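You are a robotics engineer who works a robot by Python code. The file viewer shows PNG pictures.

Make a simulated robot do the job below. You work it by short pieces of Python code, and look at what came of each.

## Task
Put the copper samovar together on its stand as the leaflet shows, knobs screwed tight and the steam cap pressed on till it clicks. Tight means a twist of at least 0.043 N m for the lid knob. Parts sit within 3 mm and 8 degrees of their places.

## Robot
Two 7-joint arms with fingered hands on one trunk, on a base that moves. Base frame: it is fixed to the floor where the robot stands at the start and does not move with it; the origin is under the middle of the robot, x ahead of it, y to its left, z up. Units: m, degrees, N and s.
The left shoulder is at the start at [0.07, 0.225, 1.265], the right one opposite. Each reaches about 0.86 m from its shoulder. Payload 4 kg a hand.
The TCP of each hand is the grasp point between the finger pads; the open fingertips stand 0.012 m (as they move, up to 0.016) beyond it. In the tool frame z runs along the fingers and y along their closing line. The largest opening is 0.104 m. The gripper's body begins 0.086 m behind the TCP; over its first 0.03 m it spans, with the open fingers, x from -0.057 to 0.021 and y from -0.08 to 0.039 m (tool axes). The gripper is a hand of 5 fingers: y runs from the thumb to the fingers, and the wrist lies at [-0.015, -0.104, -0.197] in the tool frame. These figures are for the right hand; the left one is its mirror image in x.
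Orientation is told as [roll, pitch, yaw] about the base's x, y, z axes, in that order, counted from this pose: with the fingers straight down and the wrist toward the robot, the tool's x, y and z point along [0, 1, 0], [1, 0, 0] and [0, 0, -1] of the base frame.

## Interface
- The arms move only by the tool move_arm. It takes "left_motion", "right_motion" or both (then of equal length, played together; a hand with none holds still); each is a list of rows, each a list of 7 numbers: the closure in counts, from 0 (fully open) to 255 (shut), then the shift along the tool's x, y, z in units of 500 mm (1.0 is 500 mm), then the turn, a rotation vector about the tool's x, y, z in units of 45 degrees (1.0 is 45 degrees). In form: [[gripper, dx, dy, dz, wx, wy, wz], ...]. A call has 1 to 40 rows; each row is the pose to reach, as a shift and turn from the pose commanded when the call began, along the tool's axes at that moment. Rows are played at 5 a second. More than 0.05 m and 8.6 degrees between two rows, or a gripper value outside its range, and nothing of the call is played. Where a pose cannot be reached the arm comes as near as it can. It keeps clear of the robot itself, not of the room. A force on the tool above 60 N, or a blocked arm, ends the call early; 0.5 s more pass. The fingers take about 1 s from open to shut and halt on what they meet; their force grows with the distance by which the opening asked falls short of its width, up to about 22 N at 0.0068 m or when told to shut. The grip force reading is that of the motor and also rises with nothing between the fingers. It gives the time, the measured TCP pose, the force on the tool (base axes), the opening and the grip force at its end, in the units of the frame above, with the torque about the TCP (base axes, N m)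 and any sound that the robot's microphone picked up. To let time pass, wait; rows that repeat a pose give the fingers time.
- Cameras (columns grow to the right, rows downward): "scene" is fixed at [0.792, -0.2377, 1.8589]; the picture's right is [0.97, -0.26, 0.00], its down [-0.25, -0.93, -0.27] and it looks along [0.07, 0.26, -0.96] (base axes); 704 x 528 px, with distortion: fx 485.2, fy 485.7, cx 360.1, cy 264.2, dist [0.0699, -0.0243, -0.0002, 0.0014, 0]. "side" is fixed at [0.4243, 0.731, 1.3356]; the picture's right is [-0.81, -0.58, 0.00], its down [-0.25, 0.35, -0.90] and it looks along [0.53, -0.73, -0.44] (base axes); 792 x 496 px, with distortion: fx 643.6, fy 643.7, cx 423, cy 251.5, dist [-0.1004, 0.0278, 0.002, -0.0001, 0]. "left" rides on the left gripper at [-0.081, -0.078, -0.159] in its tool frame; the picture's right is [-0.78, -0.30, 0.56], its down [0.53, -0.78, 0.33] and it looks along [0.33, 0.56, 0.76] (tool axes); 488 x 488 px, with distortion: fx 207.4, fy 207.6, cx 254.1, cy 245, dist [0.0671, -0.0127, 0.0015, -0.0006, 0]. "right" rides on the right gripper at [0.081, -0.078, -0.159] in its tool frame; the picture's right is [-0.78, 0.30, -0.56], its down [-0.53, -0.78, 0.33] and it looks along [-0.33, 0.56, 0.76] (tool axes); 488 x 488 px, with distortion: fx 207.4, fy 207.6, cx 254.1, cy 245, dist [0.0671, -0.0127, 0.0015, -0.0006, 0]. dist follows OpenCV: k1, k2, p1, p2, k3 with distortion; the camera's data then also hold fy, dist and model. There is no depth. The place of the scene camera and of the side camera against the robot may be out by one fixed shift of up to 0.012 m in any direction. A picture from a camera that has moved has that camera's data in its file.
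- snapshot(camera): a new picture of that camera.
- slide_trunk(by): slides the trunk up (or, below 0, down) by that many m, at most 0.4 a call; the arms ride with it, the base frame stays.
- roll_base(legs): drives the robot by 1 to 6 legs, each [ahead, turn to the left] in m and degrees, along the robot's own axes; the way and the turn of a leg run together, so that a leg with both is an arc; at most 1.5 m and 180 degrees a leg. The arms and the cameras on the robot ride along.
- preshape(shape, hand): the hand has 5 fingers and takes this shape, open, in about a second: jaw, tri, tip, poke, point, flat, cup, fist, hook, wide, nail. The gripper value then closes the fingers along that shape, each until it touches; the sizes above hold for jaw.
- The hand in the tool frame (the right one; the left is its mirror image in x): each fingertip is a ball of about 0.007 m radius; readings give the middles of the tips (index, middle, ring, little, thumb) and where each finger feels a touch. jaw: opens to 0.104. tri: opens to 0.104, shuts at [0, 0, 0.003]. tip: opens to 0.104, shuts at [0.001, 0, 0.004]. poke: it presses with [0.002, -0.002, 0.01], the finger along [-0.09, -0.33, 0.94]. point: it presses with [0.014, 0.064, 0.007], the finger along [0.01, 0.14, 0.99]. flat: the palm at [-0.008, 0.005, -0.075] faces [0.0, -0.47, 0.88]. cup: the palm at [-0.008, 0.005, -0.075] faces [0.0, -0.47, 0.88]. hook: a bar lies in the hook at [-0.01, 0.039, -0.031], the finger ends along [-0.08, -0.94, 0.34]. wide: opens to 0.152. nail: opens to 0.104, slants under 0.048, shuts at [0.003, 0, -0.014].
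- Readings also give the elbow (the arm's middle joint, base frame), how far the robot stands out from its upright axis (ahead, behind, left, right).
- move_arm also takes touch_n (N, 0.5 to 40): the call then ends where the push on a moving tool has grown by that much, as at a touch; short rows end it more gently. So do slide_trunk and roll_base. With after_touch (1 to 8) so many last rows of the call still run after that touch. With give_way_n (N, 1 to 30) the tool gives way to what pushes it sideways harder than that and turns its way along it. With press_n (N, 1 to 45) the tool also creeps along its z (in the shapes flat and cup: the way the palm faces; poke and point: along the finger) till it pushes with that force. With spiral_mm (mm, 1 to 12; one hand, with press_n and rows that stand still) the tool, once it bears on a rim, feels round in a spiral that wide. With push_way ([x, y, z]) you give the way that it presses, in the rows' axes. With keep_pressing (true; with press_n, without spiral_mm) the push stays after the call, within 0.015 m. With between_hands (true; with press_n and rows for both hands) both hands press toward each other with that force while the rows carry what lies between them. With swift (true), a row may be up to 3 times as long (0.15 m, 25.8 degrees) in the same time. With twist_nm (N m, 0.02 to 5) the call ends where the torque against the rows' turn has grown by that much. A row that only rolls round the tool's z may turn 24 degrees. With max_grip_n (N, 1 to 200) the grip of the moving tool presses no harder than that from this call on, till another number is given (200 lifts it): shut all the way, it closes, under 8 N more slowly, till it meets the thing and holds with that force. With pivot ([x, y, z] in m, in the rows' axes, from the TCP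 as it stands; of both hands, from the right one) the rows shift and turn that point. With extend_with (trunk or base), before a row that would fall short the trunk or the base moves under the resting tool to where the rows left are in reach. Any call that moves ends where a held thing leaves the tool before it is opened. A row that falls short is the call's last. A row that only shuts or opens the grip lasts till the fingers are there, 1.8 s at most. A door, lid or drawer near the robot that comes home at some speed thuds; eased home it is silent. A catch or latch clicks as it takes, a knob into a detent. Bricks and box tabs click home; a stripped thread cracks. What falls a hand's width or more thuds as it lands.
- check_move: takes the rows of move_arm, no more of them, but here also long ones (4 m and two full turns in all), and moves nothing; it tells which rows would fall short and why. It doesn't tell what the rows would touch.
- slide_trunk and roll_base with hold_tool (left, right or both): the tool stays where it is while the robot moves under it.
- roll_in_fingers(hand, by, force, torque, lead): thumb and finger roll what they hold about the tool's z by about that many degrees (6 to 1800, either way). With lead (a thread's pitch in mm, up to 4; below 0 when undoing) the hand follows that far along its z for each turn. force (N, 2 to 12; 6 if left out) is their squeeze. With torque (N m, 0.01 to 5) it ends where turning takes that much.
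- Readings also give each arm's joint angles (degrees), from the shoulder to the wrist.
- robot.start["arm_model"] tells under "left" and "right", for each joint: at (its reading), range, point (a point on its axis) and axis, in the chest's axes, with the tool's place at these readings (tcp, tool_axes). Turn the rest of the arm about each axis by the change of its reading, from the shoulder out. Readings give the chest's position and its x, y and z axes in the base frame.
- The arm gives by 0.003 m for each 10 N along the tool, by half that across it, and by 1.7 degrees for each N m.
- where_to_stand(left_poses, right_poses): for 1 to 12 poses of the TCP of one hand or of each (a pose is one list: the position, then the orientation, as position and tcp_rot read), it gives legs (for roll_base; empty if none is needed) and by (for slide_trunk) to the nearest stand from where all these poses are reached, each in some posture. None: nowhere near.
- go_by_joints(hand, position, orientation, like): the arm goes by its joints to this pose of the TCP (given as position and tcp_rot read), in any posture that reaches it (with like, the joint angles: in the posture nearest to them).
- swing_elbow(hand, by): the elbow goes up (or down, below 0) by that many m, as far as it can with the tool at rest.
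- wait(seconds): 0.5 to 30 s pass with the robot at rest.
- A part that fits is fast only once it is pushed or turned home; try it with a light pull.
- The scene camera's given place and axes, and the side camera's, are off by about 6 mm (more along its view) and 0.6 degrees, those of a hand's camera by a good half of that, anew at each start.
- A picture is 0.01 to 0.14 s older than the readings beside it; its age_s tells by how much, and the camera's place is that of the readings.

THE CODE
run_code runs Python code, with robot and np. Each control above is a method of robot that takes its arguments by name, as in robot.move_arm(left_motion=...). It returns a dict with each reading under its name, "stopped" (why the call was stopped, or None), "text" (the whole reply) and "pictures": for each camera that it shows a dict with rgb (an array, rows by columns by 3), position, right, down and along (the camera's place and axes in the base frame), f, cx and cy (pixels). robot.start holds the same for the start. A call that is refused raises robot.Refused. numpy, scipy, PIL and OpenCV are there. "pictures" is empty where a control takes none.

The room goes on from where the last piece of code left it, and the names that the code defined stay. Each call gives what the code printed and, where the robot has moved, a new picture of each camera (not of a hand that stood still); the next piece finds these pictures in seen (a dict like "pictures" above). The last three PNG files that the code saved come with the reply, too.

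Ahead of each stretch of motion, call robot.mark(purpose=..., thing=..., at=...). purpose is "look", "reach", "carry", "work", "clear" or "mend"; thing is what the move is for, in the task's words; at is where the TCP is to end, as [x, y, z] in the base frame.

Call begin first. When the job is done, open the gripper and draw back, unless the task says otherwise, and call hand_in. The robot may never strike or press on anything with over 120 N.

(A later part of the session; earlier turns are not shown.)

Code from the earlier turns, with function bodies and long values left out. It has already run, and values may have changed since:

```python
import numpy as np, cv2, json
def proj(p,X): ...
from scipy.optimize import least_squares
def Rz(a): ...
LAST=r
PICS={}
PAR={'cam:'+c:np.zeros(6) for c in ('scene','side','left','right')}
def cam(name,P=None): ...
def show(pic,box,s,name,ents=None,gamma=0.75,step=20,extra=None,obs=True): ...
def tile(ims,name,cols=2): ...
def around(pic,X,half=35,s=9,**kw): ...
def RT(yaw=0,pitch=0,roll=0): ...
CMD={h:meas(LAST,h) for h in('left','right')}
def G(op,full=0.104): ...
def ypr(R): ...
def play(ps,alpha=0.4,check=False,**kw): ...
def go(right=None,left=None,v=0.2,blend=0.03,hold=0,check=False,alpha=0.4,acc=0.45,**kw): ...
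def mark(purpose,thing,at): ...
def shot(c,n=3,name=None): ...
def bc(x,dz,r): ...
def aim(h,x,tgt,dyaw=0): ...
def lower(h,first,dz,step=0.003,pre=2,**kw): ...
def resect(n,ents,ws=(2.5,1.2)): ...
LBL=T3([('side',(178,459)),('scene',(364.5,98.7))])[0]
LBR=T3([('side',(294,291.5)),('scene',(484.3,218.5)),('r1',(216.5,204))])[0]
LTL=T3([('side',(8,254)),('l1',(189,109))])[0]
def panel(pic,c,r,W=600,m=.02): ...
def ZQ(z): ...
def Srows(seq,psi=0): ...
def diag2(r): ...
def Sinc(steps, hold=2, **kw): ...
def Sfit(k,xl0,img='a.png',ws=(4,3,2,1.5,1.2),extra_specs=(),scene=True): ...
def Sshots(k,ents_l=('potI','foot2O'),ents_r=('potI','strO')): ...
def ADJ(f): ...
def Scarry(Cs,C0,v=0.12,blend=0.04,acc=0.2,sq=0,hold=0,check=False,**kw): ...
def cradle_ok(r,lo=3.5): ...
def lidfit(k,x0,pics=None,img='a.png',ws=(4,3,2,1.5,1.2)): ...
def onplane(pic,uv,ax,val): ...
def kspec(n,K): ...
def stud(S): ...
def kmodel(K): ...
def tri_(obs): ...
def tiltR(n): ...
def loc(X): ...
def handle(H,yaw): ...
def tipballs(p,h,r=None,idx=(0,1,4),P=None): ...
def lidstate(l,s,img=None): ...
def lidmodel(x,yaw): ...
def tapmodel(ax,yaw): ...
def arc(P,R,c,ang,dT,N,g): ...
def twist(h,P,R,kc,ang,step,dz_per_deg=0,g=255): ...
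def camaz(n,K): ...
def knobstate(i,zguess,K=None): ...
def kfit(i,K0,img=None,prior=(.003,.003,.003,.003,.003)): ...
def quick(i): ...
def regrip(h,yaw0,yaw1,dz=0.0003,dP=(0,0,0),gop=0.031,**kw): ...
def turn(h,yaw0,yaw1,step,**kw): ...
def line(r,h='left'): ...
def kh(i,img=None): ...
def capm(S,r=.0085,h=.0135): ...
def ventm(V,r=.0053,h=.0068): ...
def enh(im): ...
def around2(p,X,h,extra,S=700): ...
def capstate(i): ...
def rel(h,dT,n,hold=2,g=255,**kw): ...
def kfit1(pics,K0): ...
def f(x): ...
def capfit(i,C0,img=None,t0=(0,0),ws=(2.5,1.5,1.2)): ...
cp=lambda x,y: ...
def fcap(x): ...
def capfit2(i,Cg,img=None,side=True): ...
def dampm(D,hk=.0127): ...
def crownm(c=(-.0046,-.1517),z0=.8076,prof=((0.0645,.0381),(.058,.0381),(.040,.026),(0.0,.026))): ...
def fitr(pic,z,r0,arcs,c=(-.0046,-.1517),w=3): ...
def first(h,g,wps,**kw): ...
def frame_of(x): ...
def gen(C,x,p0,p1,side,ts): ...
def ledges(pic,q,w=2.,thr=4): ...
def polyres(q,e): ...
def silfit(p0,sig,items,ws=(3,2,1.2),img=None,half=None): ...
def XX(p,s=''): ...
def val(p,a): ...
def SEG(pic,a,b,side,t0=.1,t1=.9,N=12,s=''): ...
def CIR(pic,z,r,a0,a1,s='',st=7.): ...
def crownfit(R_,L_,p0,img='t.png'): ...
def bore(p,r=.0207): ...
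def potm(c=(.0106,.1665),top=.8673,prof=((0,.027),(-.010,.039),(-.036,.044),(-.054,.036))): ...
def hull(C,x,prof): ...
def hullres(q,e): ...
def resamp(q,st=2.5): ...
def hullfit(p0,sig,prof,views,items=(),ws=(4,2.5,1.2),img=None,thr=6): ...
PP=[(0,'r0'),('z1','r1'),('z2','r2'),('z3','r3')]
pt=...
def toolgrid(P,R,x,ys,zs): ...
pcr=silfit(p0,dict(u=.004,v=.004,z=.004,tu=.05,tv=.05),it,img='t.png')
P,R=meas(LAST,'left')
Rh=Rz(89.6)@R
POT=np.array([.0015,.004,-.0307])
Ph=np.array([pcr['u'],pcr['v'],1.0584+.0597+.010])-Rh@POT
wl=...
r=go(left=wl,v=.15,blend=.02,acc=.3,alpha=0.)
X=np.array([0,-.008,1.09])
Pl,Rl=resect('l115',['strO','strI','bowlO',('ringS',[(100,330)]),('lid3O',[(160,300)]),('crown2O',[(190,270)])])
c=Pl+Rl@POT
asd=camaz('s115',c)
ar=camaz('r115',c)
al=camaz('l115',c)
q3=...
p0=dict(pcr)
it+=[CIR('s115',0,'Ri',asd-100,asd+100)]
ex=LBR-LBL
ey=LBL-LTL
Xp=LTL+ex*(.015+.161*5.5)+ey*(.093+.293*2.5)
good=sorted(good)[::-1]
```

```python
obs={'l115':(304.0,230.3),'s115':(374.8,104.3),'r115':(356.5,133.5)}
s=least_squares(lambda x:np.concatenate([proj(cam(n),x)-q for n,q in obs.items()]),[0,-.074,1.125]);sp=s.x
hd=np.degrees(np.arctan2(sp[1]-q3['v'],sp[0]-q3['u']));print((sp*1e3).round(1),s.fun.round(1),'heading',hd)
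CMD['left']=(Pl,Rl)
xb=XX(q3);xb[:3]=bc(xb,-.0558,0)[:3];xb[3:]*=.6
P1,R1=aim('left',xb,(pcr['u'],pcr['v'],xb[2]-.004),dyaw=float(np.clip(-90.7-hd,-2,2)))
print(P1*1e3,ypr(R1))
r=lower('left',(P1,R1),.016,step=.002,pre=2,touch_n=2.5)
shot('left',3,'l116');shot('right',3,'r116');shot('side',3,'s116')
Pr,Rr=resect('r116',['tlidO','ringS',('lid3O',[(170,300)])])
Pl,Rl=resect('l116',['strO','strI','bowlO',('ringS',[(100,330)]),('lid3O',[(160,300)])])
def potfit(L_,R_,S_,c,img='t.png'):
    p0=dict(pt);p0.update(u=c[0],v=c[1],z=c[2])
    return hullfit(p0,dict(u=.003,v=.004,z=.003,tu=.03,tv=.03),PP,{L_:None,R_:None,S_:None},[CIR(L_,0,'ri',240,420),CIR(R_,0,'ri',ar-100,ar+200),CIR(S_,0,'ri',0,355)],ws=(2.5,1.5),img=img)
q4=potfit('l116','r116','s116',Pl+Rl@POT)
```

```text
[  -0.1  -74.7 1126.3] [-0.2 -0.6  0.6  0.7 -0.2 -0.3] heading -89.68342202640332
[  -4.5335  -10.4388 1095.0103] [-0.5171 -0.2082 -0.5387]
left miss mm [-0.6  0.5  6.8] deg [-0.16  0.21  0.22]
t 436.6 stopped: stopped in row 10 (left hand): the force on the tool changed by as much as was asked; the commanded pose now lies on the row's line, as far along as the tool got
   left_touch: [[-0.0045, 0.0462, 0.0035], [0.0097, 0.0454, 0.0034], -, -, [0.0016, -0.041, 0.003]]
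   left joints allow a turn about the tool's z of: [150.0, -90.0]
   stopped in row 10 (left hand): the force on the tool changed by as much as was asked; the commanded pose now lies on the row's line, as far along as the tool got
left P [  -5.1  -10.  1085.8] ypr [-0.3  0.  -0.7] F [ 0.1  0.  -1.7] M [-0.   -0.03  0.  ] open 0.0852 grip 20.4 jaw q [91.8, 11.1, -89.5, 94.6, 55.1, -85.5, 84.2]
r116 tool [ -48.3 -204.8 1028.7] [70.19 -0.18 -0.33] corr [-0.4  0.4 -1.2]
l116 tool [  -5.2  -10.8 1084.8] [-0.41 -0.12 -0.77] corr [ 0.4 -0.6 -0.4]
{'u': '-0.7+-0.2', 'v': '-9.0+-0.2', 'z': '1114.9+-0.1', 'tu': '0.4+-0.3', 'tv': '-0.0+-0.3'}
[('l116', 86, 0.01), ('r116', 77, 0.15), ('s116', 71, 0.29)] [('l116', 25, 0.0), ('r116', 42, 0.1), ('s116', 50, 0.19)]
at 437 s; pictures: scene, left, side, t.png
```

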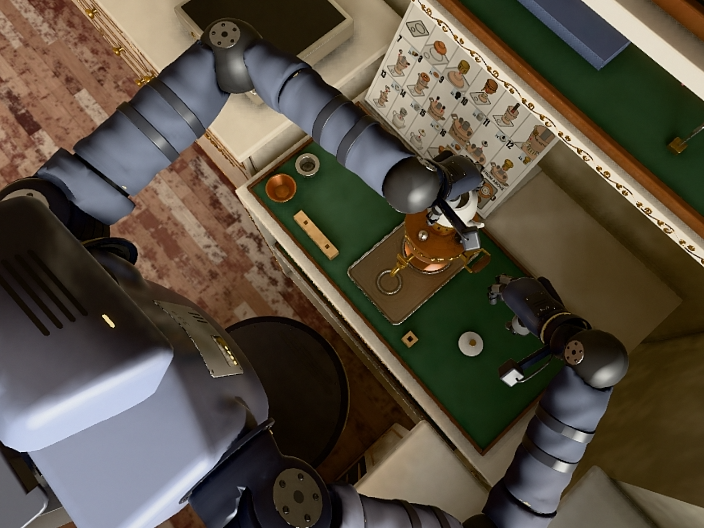

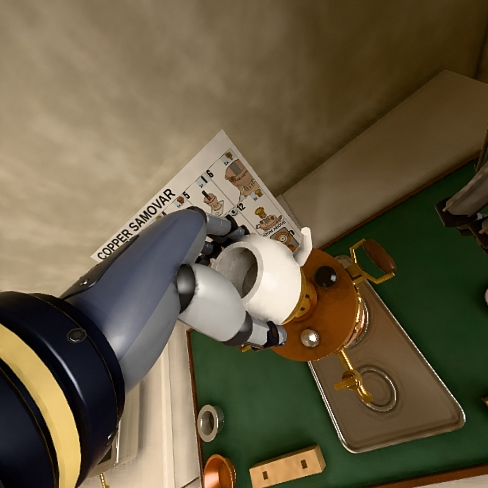

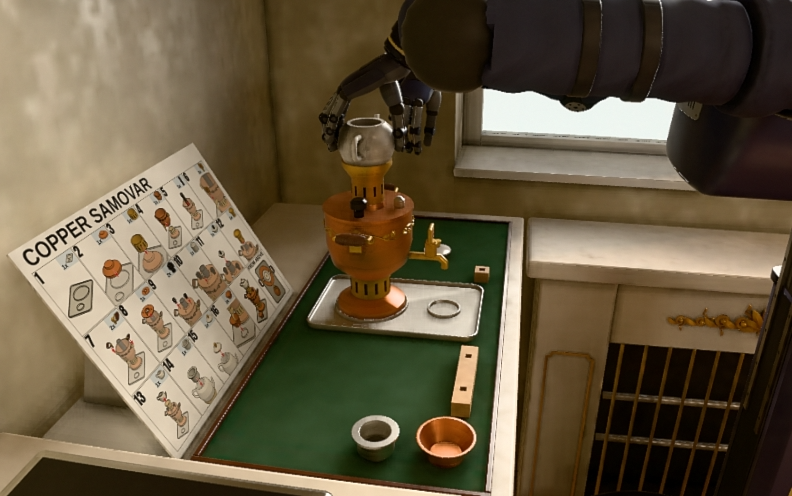

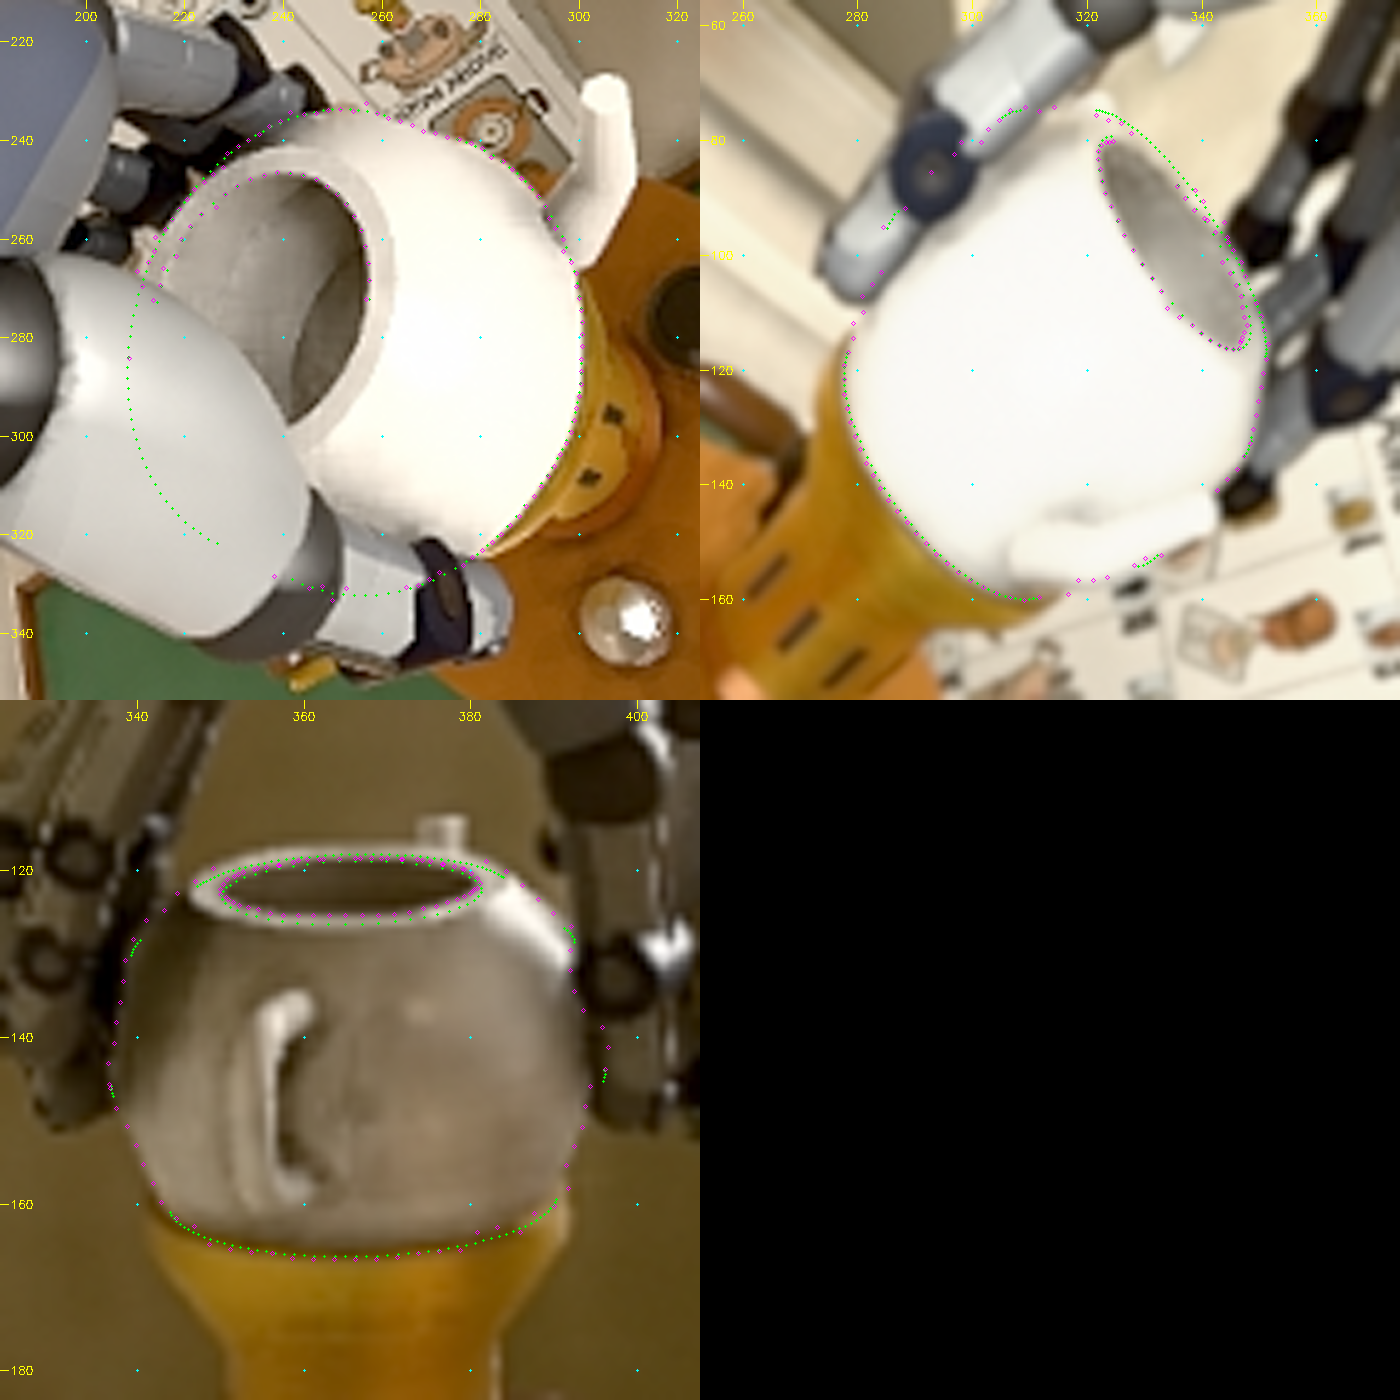

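```python
def bestviews(X,m=45,N=24,skip=('s','c')):
    good=[]
    for n in PICS:
        try:
            p=cam(n);qq=proj(p,X);d=np.linalg.norm(p['position']-X);H,W=PICS[n]['rgb'].shape[:2]
            if n[0] not in skip and m<qq[0]<W-m and m<qq[1]<H-m and (X-p['position'])@p['along']>0:
                good.append((float(round((X-p['position'])@p['along']/p['f']*1e3,2)),n,round(np.degrees(np.arcsin((p['position'][2]-X[2])/d))),round(camaz(n,X))))
        except Exception as e: pass
    return sorted(good)[:N]
Xs=np.array([-.085,.322,.825]);Xb=np.array([-.168,.316,.822])
print(bestviews(Xs));print(bestviews(Xb));print(bestviews(np.array([-.079,-.2225,.82])))
tile([around2('s116',Xs,36,[]),around2('s116',Xb,40,[]),around2('r106',np.array([-.079,-.2225,.82]),30,[]),around2('r105',np.array([-.079,-.2225,.82]),40,[])],'t.png',2)
```

```text
[(0.55, 'l36', 84, 58), (0.56, 'l35', 84, 53), (0.58, 'l34', 85, 57), (0.59, 'l32', 84, 54), (0.59, 'l33', 84, 57), (0.59, 'l37', 84, 56), (0.6, 'l29', 84, 51), (0.6, 'l38', 83, 63), (0.6, 'l90', 49, -110), (0.61, 'l28', 86, 33), (0.63, 'l39', 85, 52), (0.64, 'l30', 85, 46), (0.65, 'l31', 85, 56), (0.66, 'l41', 78, 145), (0.71, 'l27', 86, 31), (0.73, 'l25', 42, -90), (0.74, 'l40', 80, 144), (0.74, 'l42', 79, 141), (0.85, 'r21', 54, -138), (0.98, 'r20', 58, -137), (1.11, 'r50', 37, -132), (1.13, 'r46', 37, -130), (1.14, 'r47', 38, -132), (1.14, 'r48', 38, -132)]
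[(0.28, 'l113', 55, -38), (0.55, 'l86', 50, -92), (0.55, 'l87', 50, -92), (0.58, 'l79', 51, -92), (1.01, 'l50', 57, -132), (1.03, 'l46', 60, -136), (1.03, 'l47', 58, -132), (1.04, 'l48', 58, -131), (1.07, 'l51', 59, -130), (1.1, 'l49', 59, -131), (1.16, 'l57', 34, -78), (1.22, 'l24', 50, -96), (1.28, 'l56', 39, -79), (1.35, 'l20', 66, 163), (1.35, 'l21', 66, 163), (1.35, 'l22', 66, 163), (1.35, 'l23', 66, 163), (1.36, 'l10', 56, -128), (1.36, 'l11', 56, -128), (1.36, 'l12', 56, -128), (1.36, 'l17', 56, -128), (1.36, 'l2', 56, -128), (1.36, 'l3', 56, -128), (1.36, 'l4', 56, -128)]
[(0.97, 'r7', 79, 19), (1.03, 'r105', 57, 93), (1.04, 'r104', 57, 93), (1.04, 'r16', 34, 177), (1.14, 'r98', 41, 127), (1.14, 'r99', 42, 127), (1.15, 'r103', 62, 93), (1.15, 'r15', 40, 177), (1.2, 'r2', 57, -173), (1.22, 'r97', 45, 126), (1.24, 'r5', 43, 149), (1.25, 'r3', 34, 90), (1.25, 'r4', 30, 91), (1.32, 'r6', 37, 91), (1.47, 'r55', 65, 89), (1.48, 'r24', 57, -156), (1.48, 'r25', 57, -156), (1.48, 'r27', 57, -156), (1.49, 'r26', 57, -156), (1.49, 'r9', 69, 24), (1.5, 'l74', 64, 102), (1.51, 'l73', 64, 102), (1.52, 'l72', 64, 102), (1.53, 'r54', 65, 89)]
at 437 s; pictures: t.png
```

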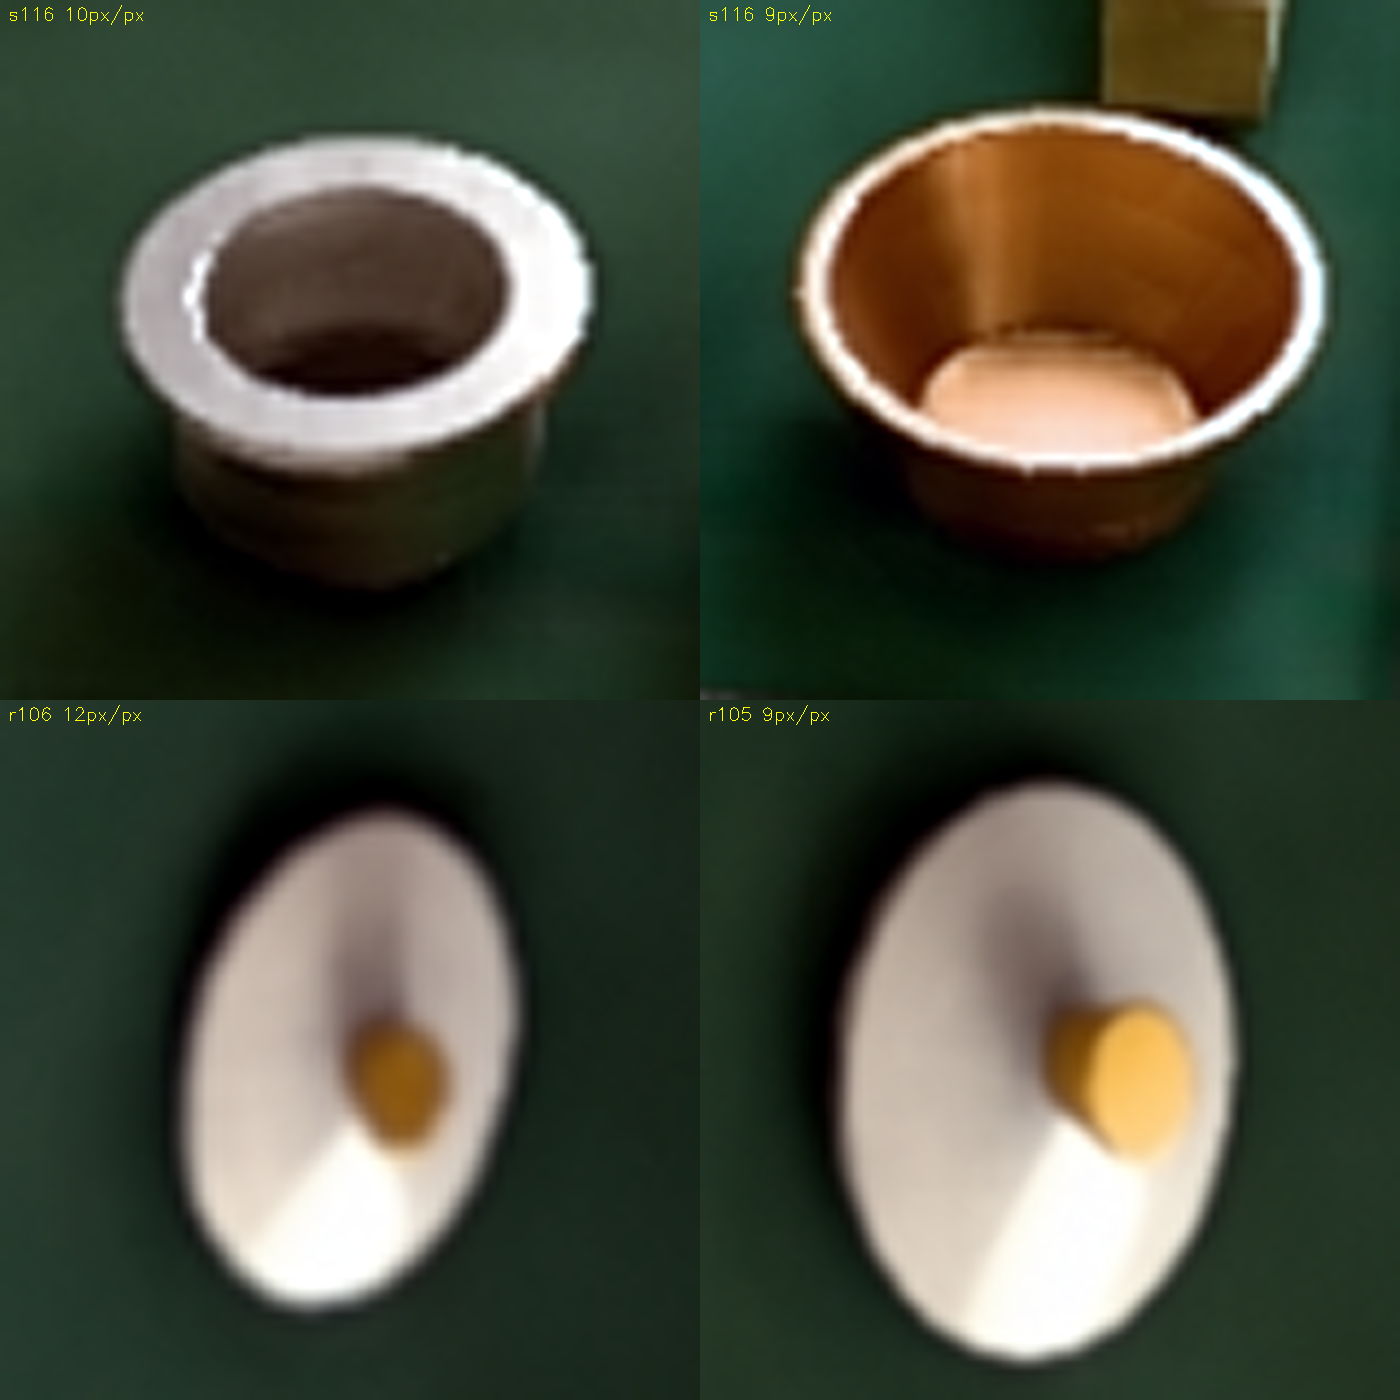

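```python
def ar3(n,X,h,extra=(),S=500):
    u,v=proj(cam(n),X);H,W=PICS[n]['rgb'].shape[:2];u=int(np.clip(u,h,W-h));v=int(np.clip(v,h,H-h))
    return show(n,(u-h,v-h,u+h,v+h),S/(2*h),None,ents=[],extra=list(extra),gamma=.55,step=20)
sm=[np.r_[-.085,.3221,.8359+z,r] for z,r in((0,.0283),(-.003,.0283),(-.024,.0215))]
bm=[np.r_[-.168,.3161,.8348+z,r] for z,r in((0,.0352),(-.0272,.0235))]
tile([ar3('l90',Xs,70,sm),ar3('l25',Xs,60,sm),ar3('s116',Xs,32,sm),ar3('l57',Xb,50,bm),ar3('l56',Xb,50,bm),ar3('s116',Xb,38,bm)],'t.png',3)
tile([ar3('l90',Xs,70),ar3('l25',Xs,60),ar3('r50',Xs,45),ar3('l57',Xb,50),ar3('r16',np.array([-.079,-.2225,.82]),40),ar3('r3',np.array([-.079,-.2225,.82]),35)],'t2.png',3)
```

```text
at 437 s; pictures: t.png, t2.png
```

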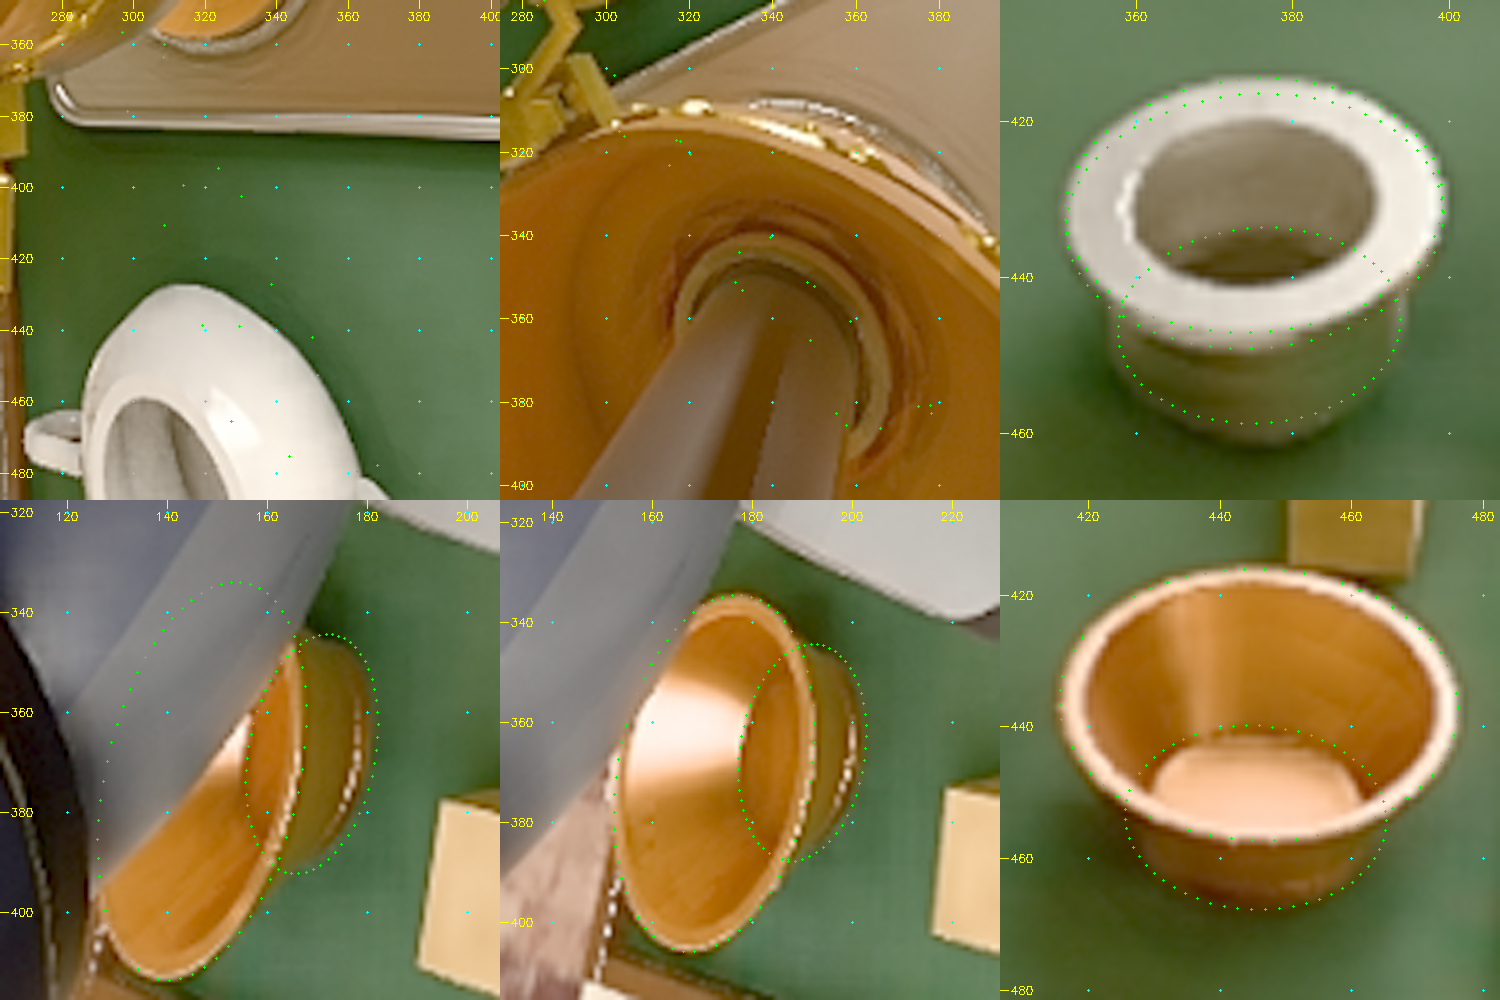

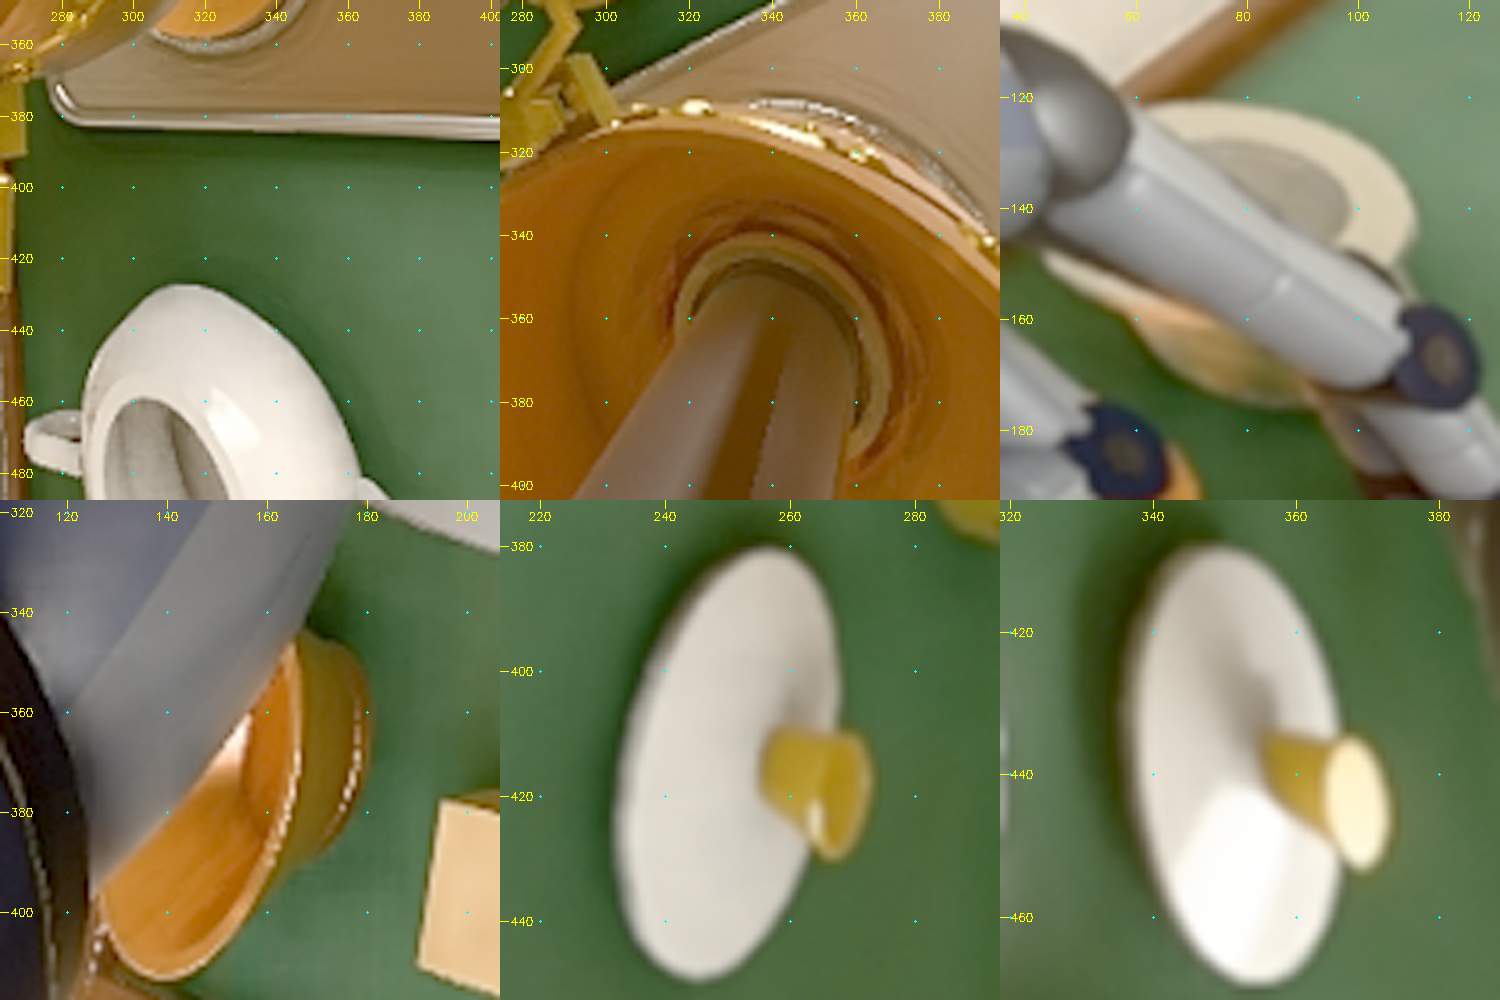

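```python
CMD['left']=(Pl,Rl)
mark('clear','teapot',Pl+[0.002,0,.06])
P1=Pl+[.0005,0,-.0010];P2=Pl+[.0025,0,-.0010]
r=play({'left':[(P1,Rl,G(.076)),(P2,Rl,G(.090)),(P2,Rl,0)]},alpha=0.,max_grip_n=200)
print(r['left_fingertips'],r.get('left_touch'))
Rs=RT(-60,0,0);Ps=np.array([-.085,.3221,.8373])-Rs@[.0015,.0015,0]
ws=[(P2+[0,0,.062],Rl,0),((-.03,.12,1.15),RT(-20),G(.09)),((-.075,.29,1.0),RT(-52),G(.08)),(Ps+[0,0,.06],Rs,G(.076)),(Ps+[0,0,.018],Rs,G(.076))]
go(left=ws,v=.2,blend=.018,check=True)
```

```text
left miss mm [0.6 1.5 0.6] deg [0.07 0.02 0.01]
t 438.1 stopped: None
   left joints allow a turn about the tool's z of: [150.0, -90.0]
left P [  -2.1   -9.3 1084.4] ypr [-0.4 -0.1 -0.7] F [-0.2 -1.3 -0.1] M [ 0.01 -0.   -0.01] open 0.0968 grip 0.0 jaw q [91.5, 11.1, -89.6, 94.1, 54.8, -85.1, 83.8]
[[-0.0054, 0.0584, 0.0033], [0.012, 0.0595, 0.0039], [0.0274, 0.06, 0.0001], [0.0431, 0.0568, -0.0194], [-0.0003, -0.0598, 0.0018]] None
every row is in reach
left fingertips at the last pose, as now bent (base frame): [[0.851, 0.257, 0.853], [0.861, 0.27, 0.852], [0.871, 0.284, 0.856], [0.877, 0.298, 0.875], [0.756, 0.327, 0.856]]
at 438 s; pictures: scene, left, side
```

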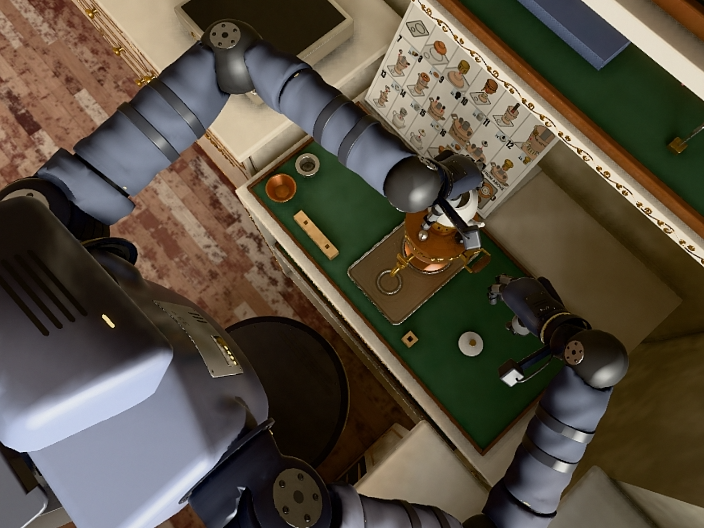

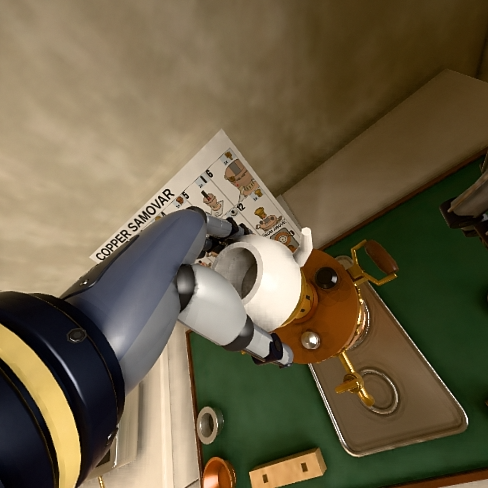

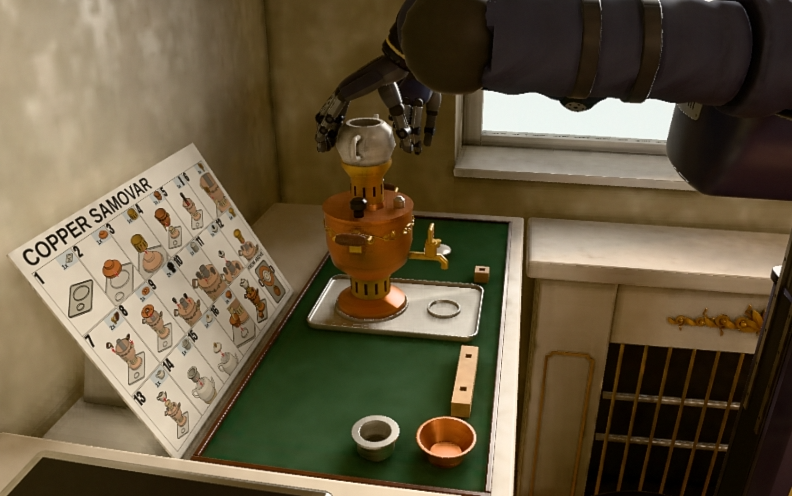

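```python
mark('reach','strainer',Ps)
r=go(left=ws,v=.2,blend=.018,alpha=0.)
shot('left',3,'l117');shot('right',3,'r117');shot('side',3,'s117');shot('scene',3,'c117')
Pl,Rl=resect('l117',[('strO',[(60,330)]),('strI',[(60,330)]),'bowlO','ringS'])
Pr,Rr=resect('r117',['tlidO','ringS',('lid3O',[(170,300)])])
p0=dict(pt);p0.update(u=-.0005,v=-.0085,z=1.1142)
q5=hullfit(p0,dict(u=.003,v=.004,z=.003,tu=.03,tv=.03),PP,{'c117':None,'r117':None,'s117':None},[CIR('c117',0,'ri',0,355),CIR('r117',0,'ri',0,355),CIR('s117',0,'ri',0,355)],ws=(2.5,1.5),img='t.png')
```

```text
left miss mm [1.5 4.4 0.6] deg [ 0.24 -0.21 -0.  ]
t 442.0 stopped: None
   left joints allow a turn about the tool's z of: [150.0, -10.0]
left P [-85.6 327.1 855.9] ypr [-60.    0.1   0.3] F [ 0.4 -0.2  0.2] M [0.02 0.02 0.02] open 0.0794 grip 0.0 jaw q [58.8, 66.4, -88.9, 96.8, 101.6, -33.8, -46.0]
l117 tool [-88.2 327.8 855.7] [-59.93   0.28   0.3 ] corr [-1.8  0.6 -0.3]
r117 tool [ -48.3 -204.7 1029. ] [70.22 -0.18 -0.34] corr [-0.4  0.3 -1.2]
{'u': '0.8+-0.2', 'v': '-8.5+-0.2', 'z': '1114.3+-0.1', 'tu': '0.5+-0.3', 'tv': '0.3+-0.2'}
[('c117', 65, 0.09), ('r117', 84, 0.04), ('s117', 71, -0.01)] [('c117', 50, -0.05), ('r117', 50, 0.13), ('s117', 50, -0.38)]
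at 442 s; pictures: scene, left, side, t.png
```

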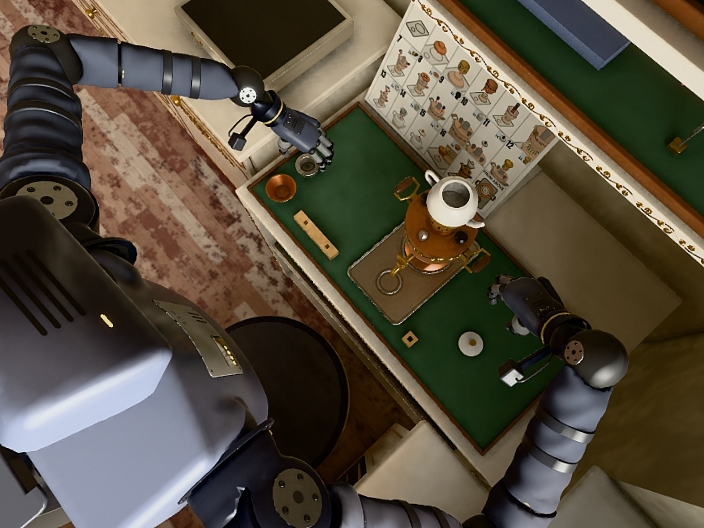

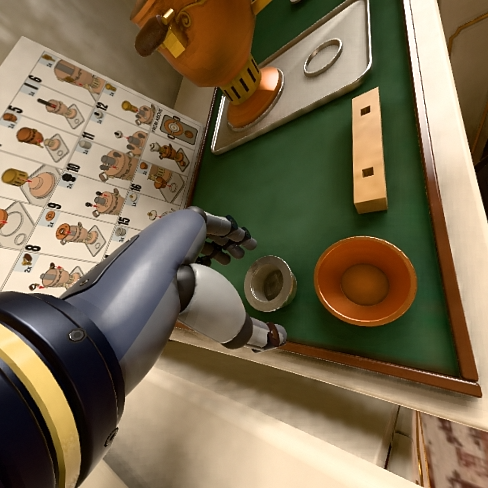

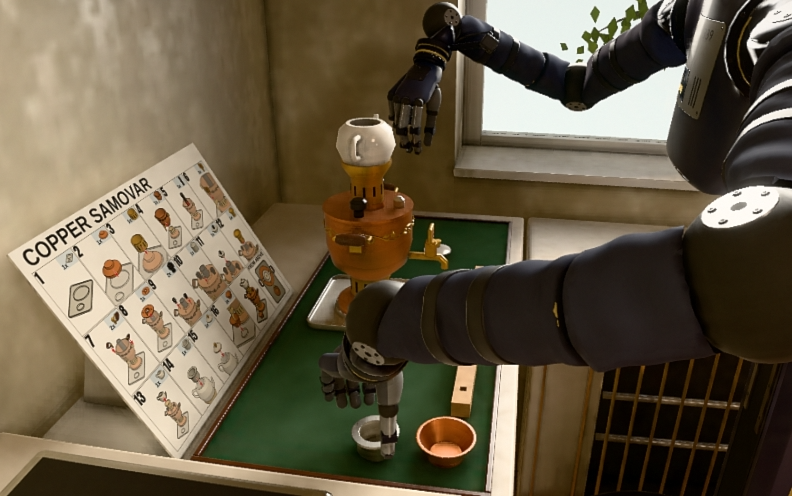

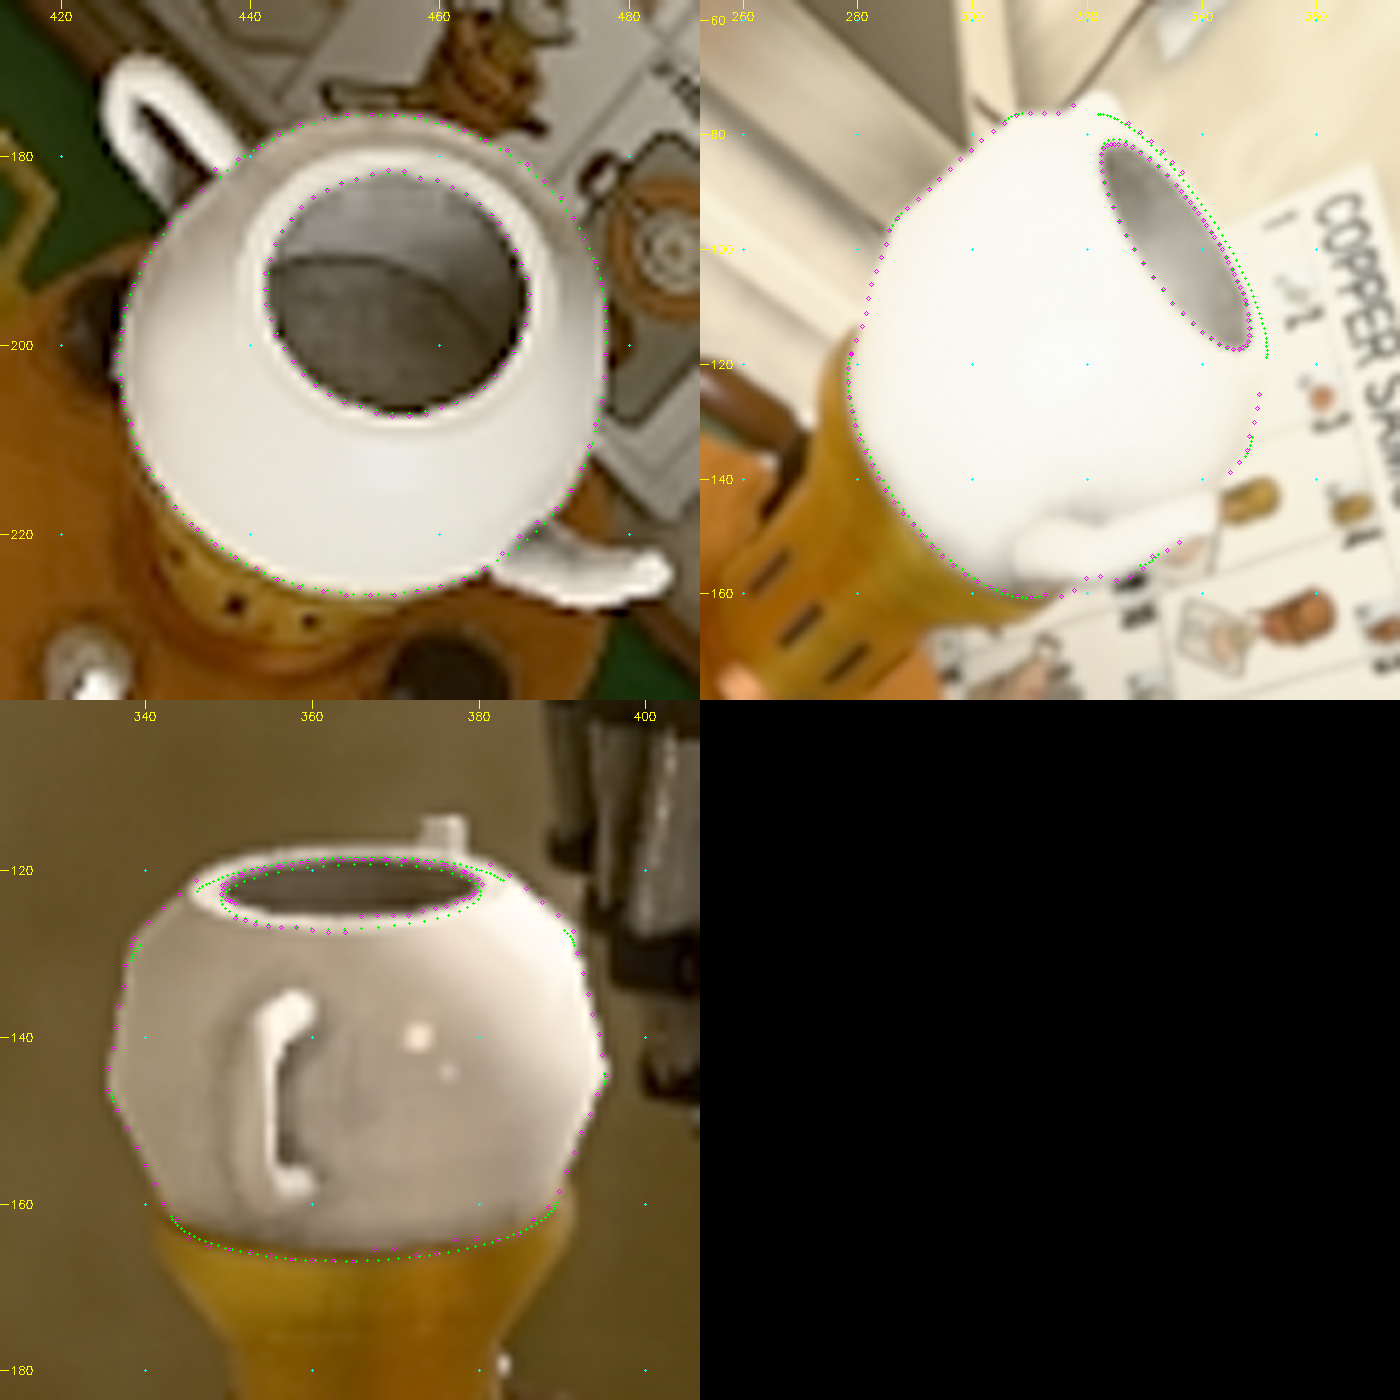

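```python
PAR['c:pot2I']=np.r_[q5['u'],q5['v'],q5['z'],.0228]
p0=dict(u=-.085,v=.3221,z=.8359,tu=0.,tv=0.,R=.0283,Ri=.0187,zf=-.0035,rb=.0218,zb=-.0265,rb2=.0218)
a=camaz('l117',Xs);a2=camaz('s116',Xs);print(a,a2)
it=[CIR('l117',0,'R',a+100,a+260),CIR('l117',0,'Ri',0,355),CIR('l117','zb','rb2',a-60,a+50),CIR('l117','zf','R',a-70,a+60),
    CIR('s116',0,'R',a2+100,a2+260),CIR('s116',0,'Ri',0,355),CIR('s116','zb','rb2',a2-70,a2+70),CIR('s116','zf','R',a2-60,a2-10)]
it+=[SEG('s116',(-.008,'rb'),('zb','rb2'),sd,.45,.9,N=6) for sd in(1,-1)]
pst=silfit(p0,dict(u=.001,v=.001,z=.001,R=.001,Ri=.001,zf=.002,rb=.002,zb=.002,rb2=.002),it,img='t.png')
tile([around2('l117',Xs,40,[]),around('l117',Xs+[0,0,.01],65,5.4,ents=['strO','bowlO'],extra=tipballs('l117','left',idx=(0,1,2,3,4),P=(Pl,Rl)))],'t2.png',2)
print(LAST['left_fingertips'])
```

```text
163.95810867415761 104.69158209978175
{'u': '-84.8+-0.1', 'v': '322.1+-0.1', 'z': '835.8+-0.2', 'R': '28.3+-0.2', 'Ri': '18.8+-0.1', 'zf': '-1.5+-0.7', 'rb': '22.6+-1.1', 'zb': '-25.9+-0.7', 'rb2': '22.0+-0.4'}
[('l117', 22, -0.11), ('l117', 49, 0.01), ('l117', 15, 0.15), ('l117', 18, -0.13), ('s116', 22, 0.13), ('s116', 50, -0.03), ('s116', 20, -0.05), ('s116', 7, 0.66), ('s116', 6, 0.39), ('s116', 6, -0.07)]
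[[-0.0059, 0.0452, 0.004], [0.0108, 0.0455, 0.0043], [0.0281, 0.0464, 0.0003], [0.0425, 0.0456, -0.0146], [-0.0002, -0.0459, 0.0033]]
at 442 s; pictures: t.png, t2.png
```

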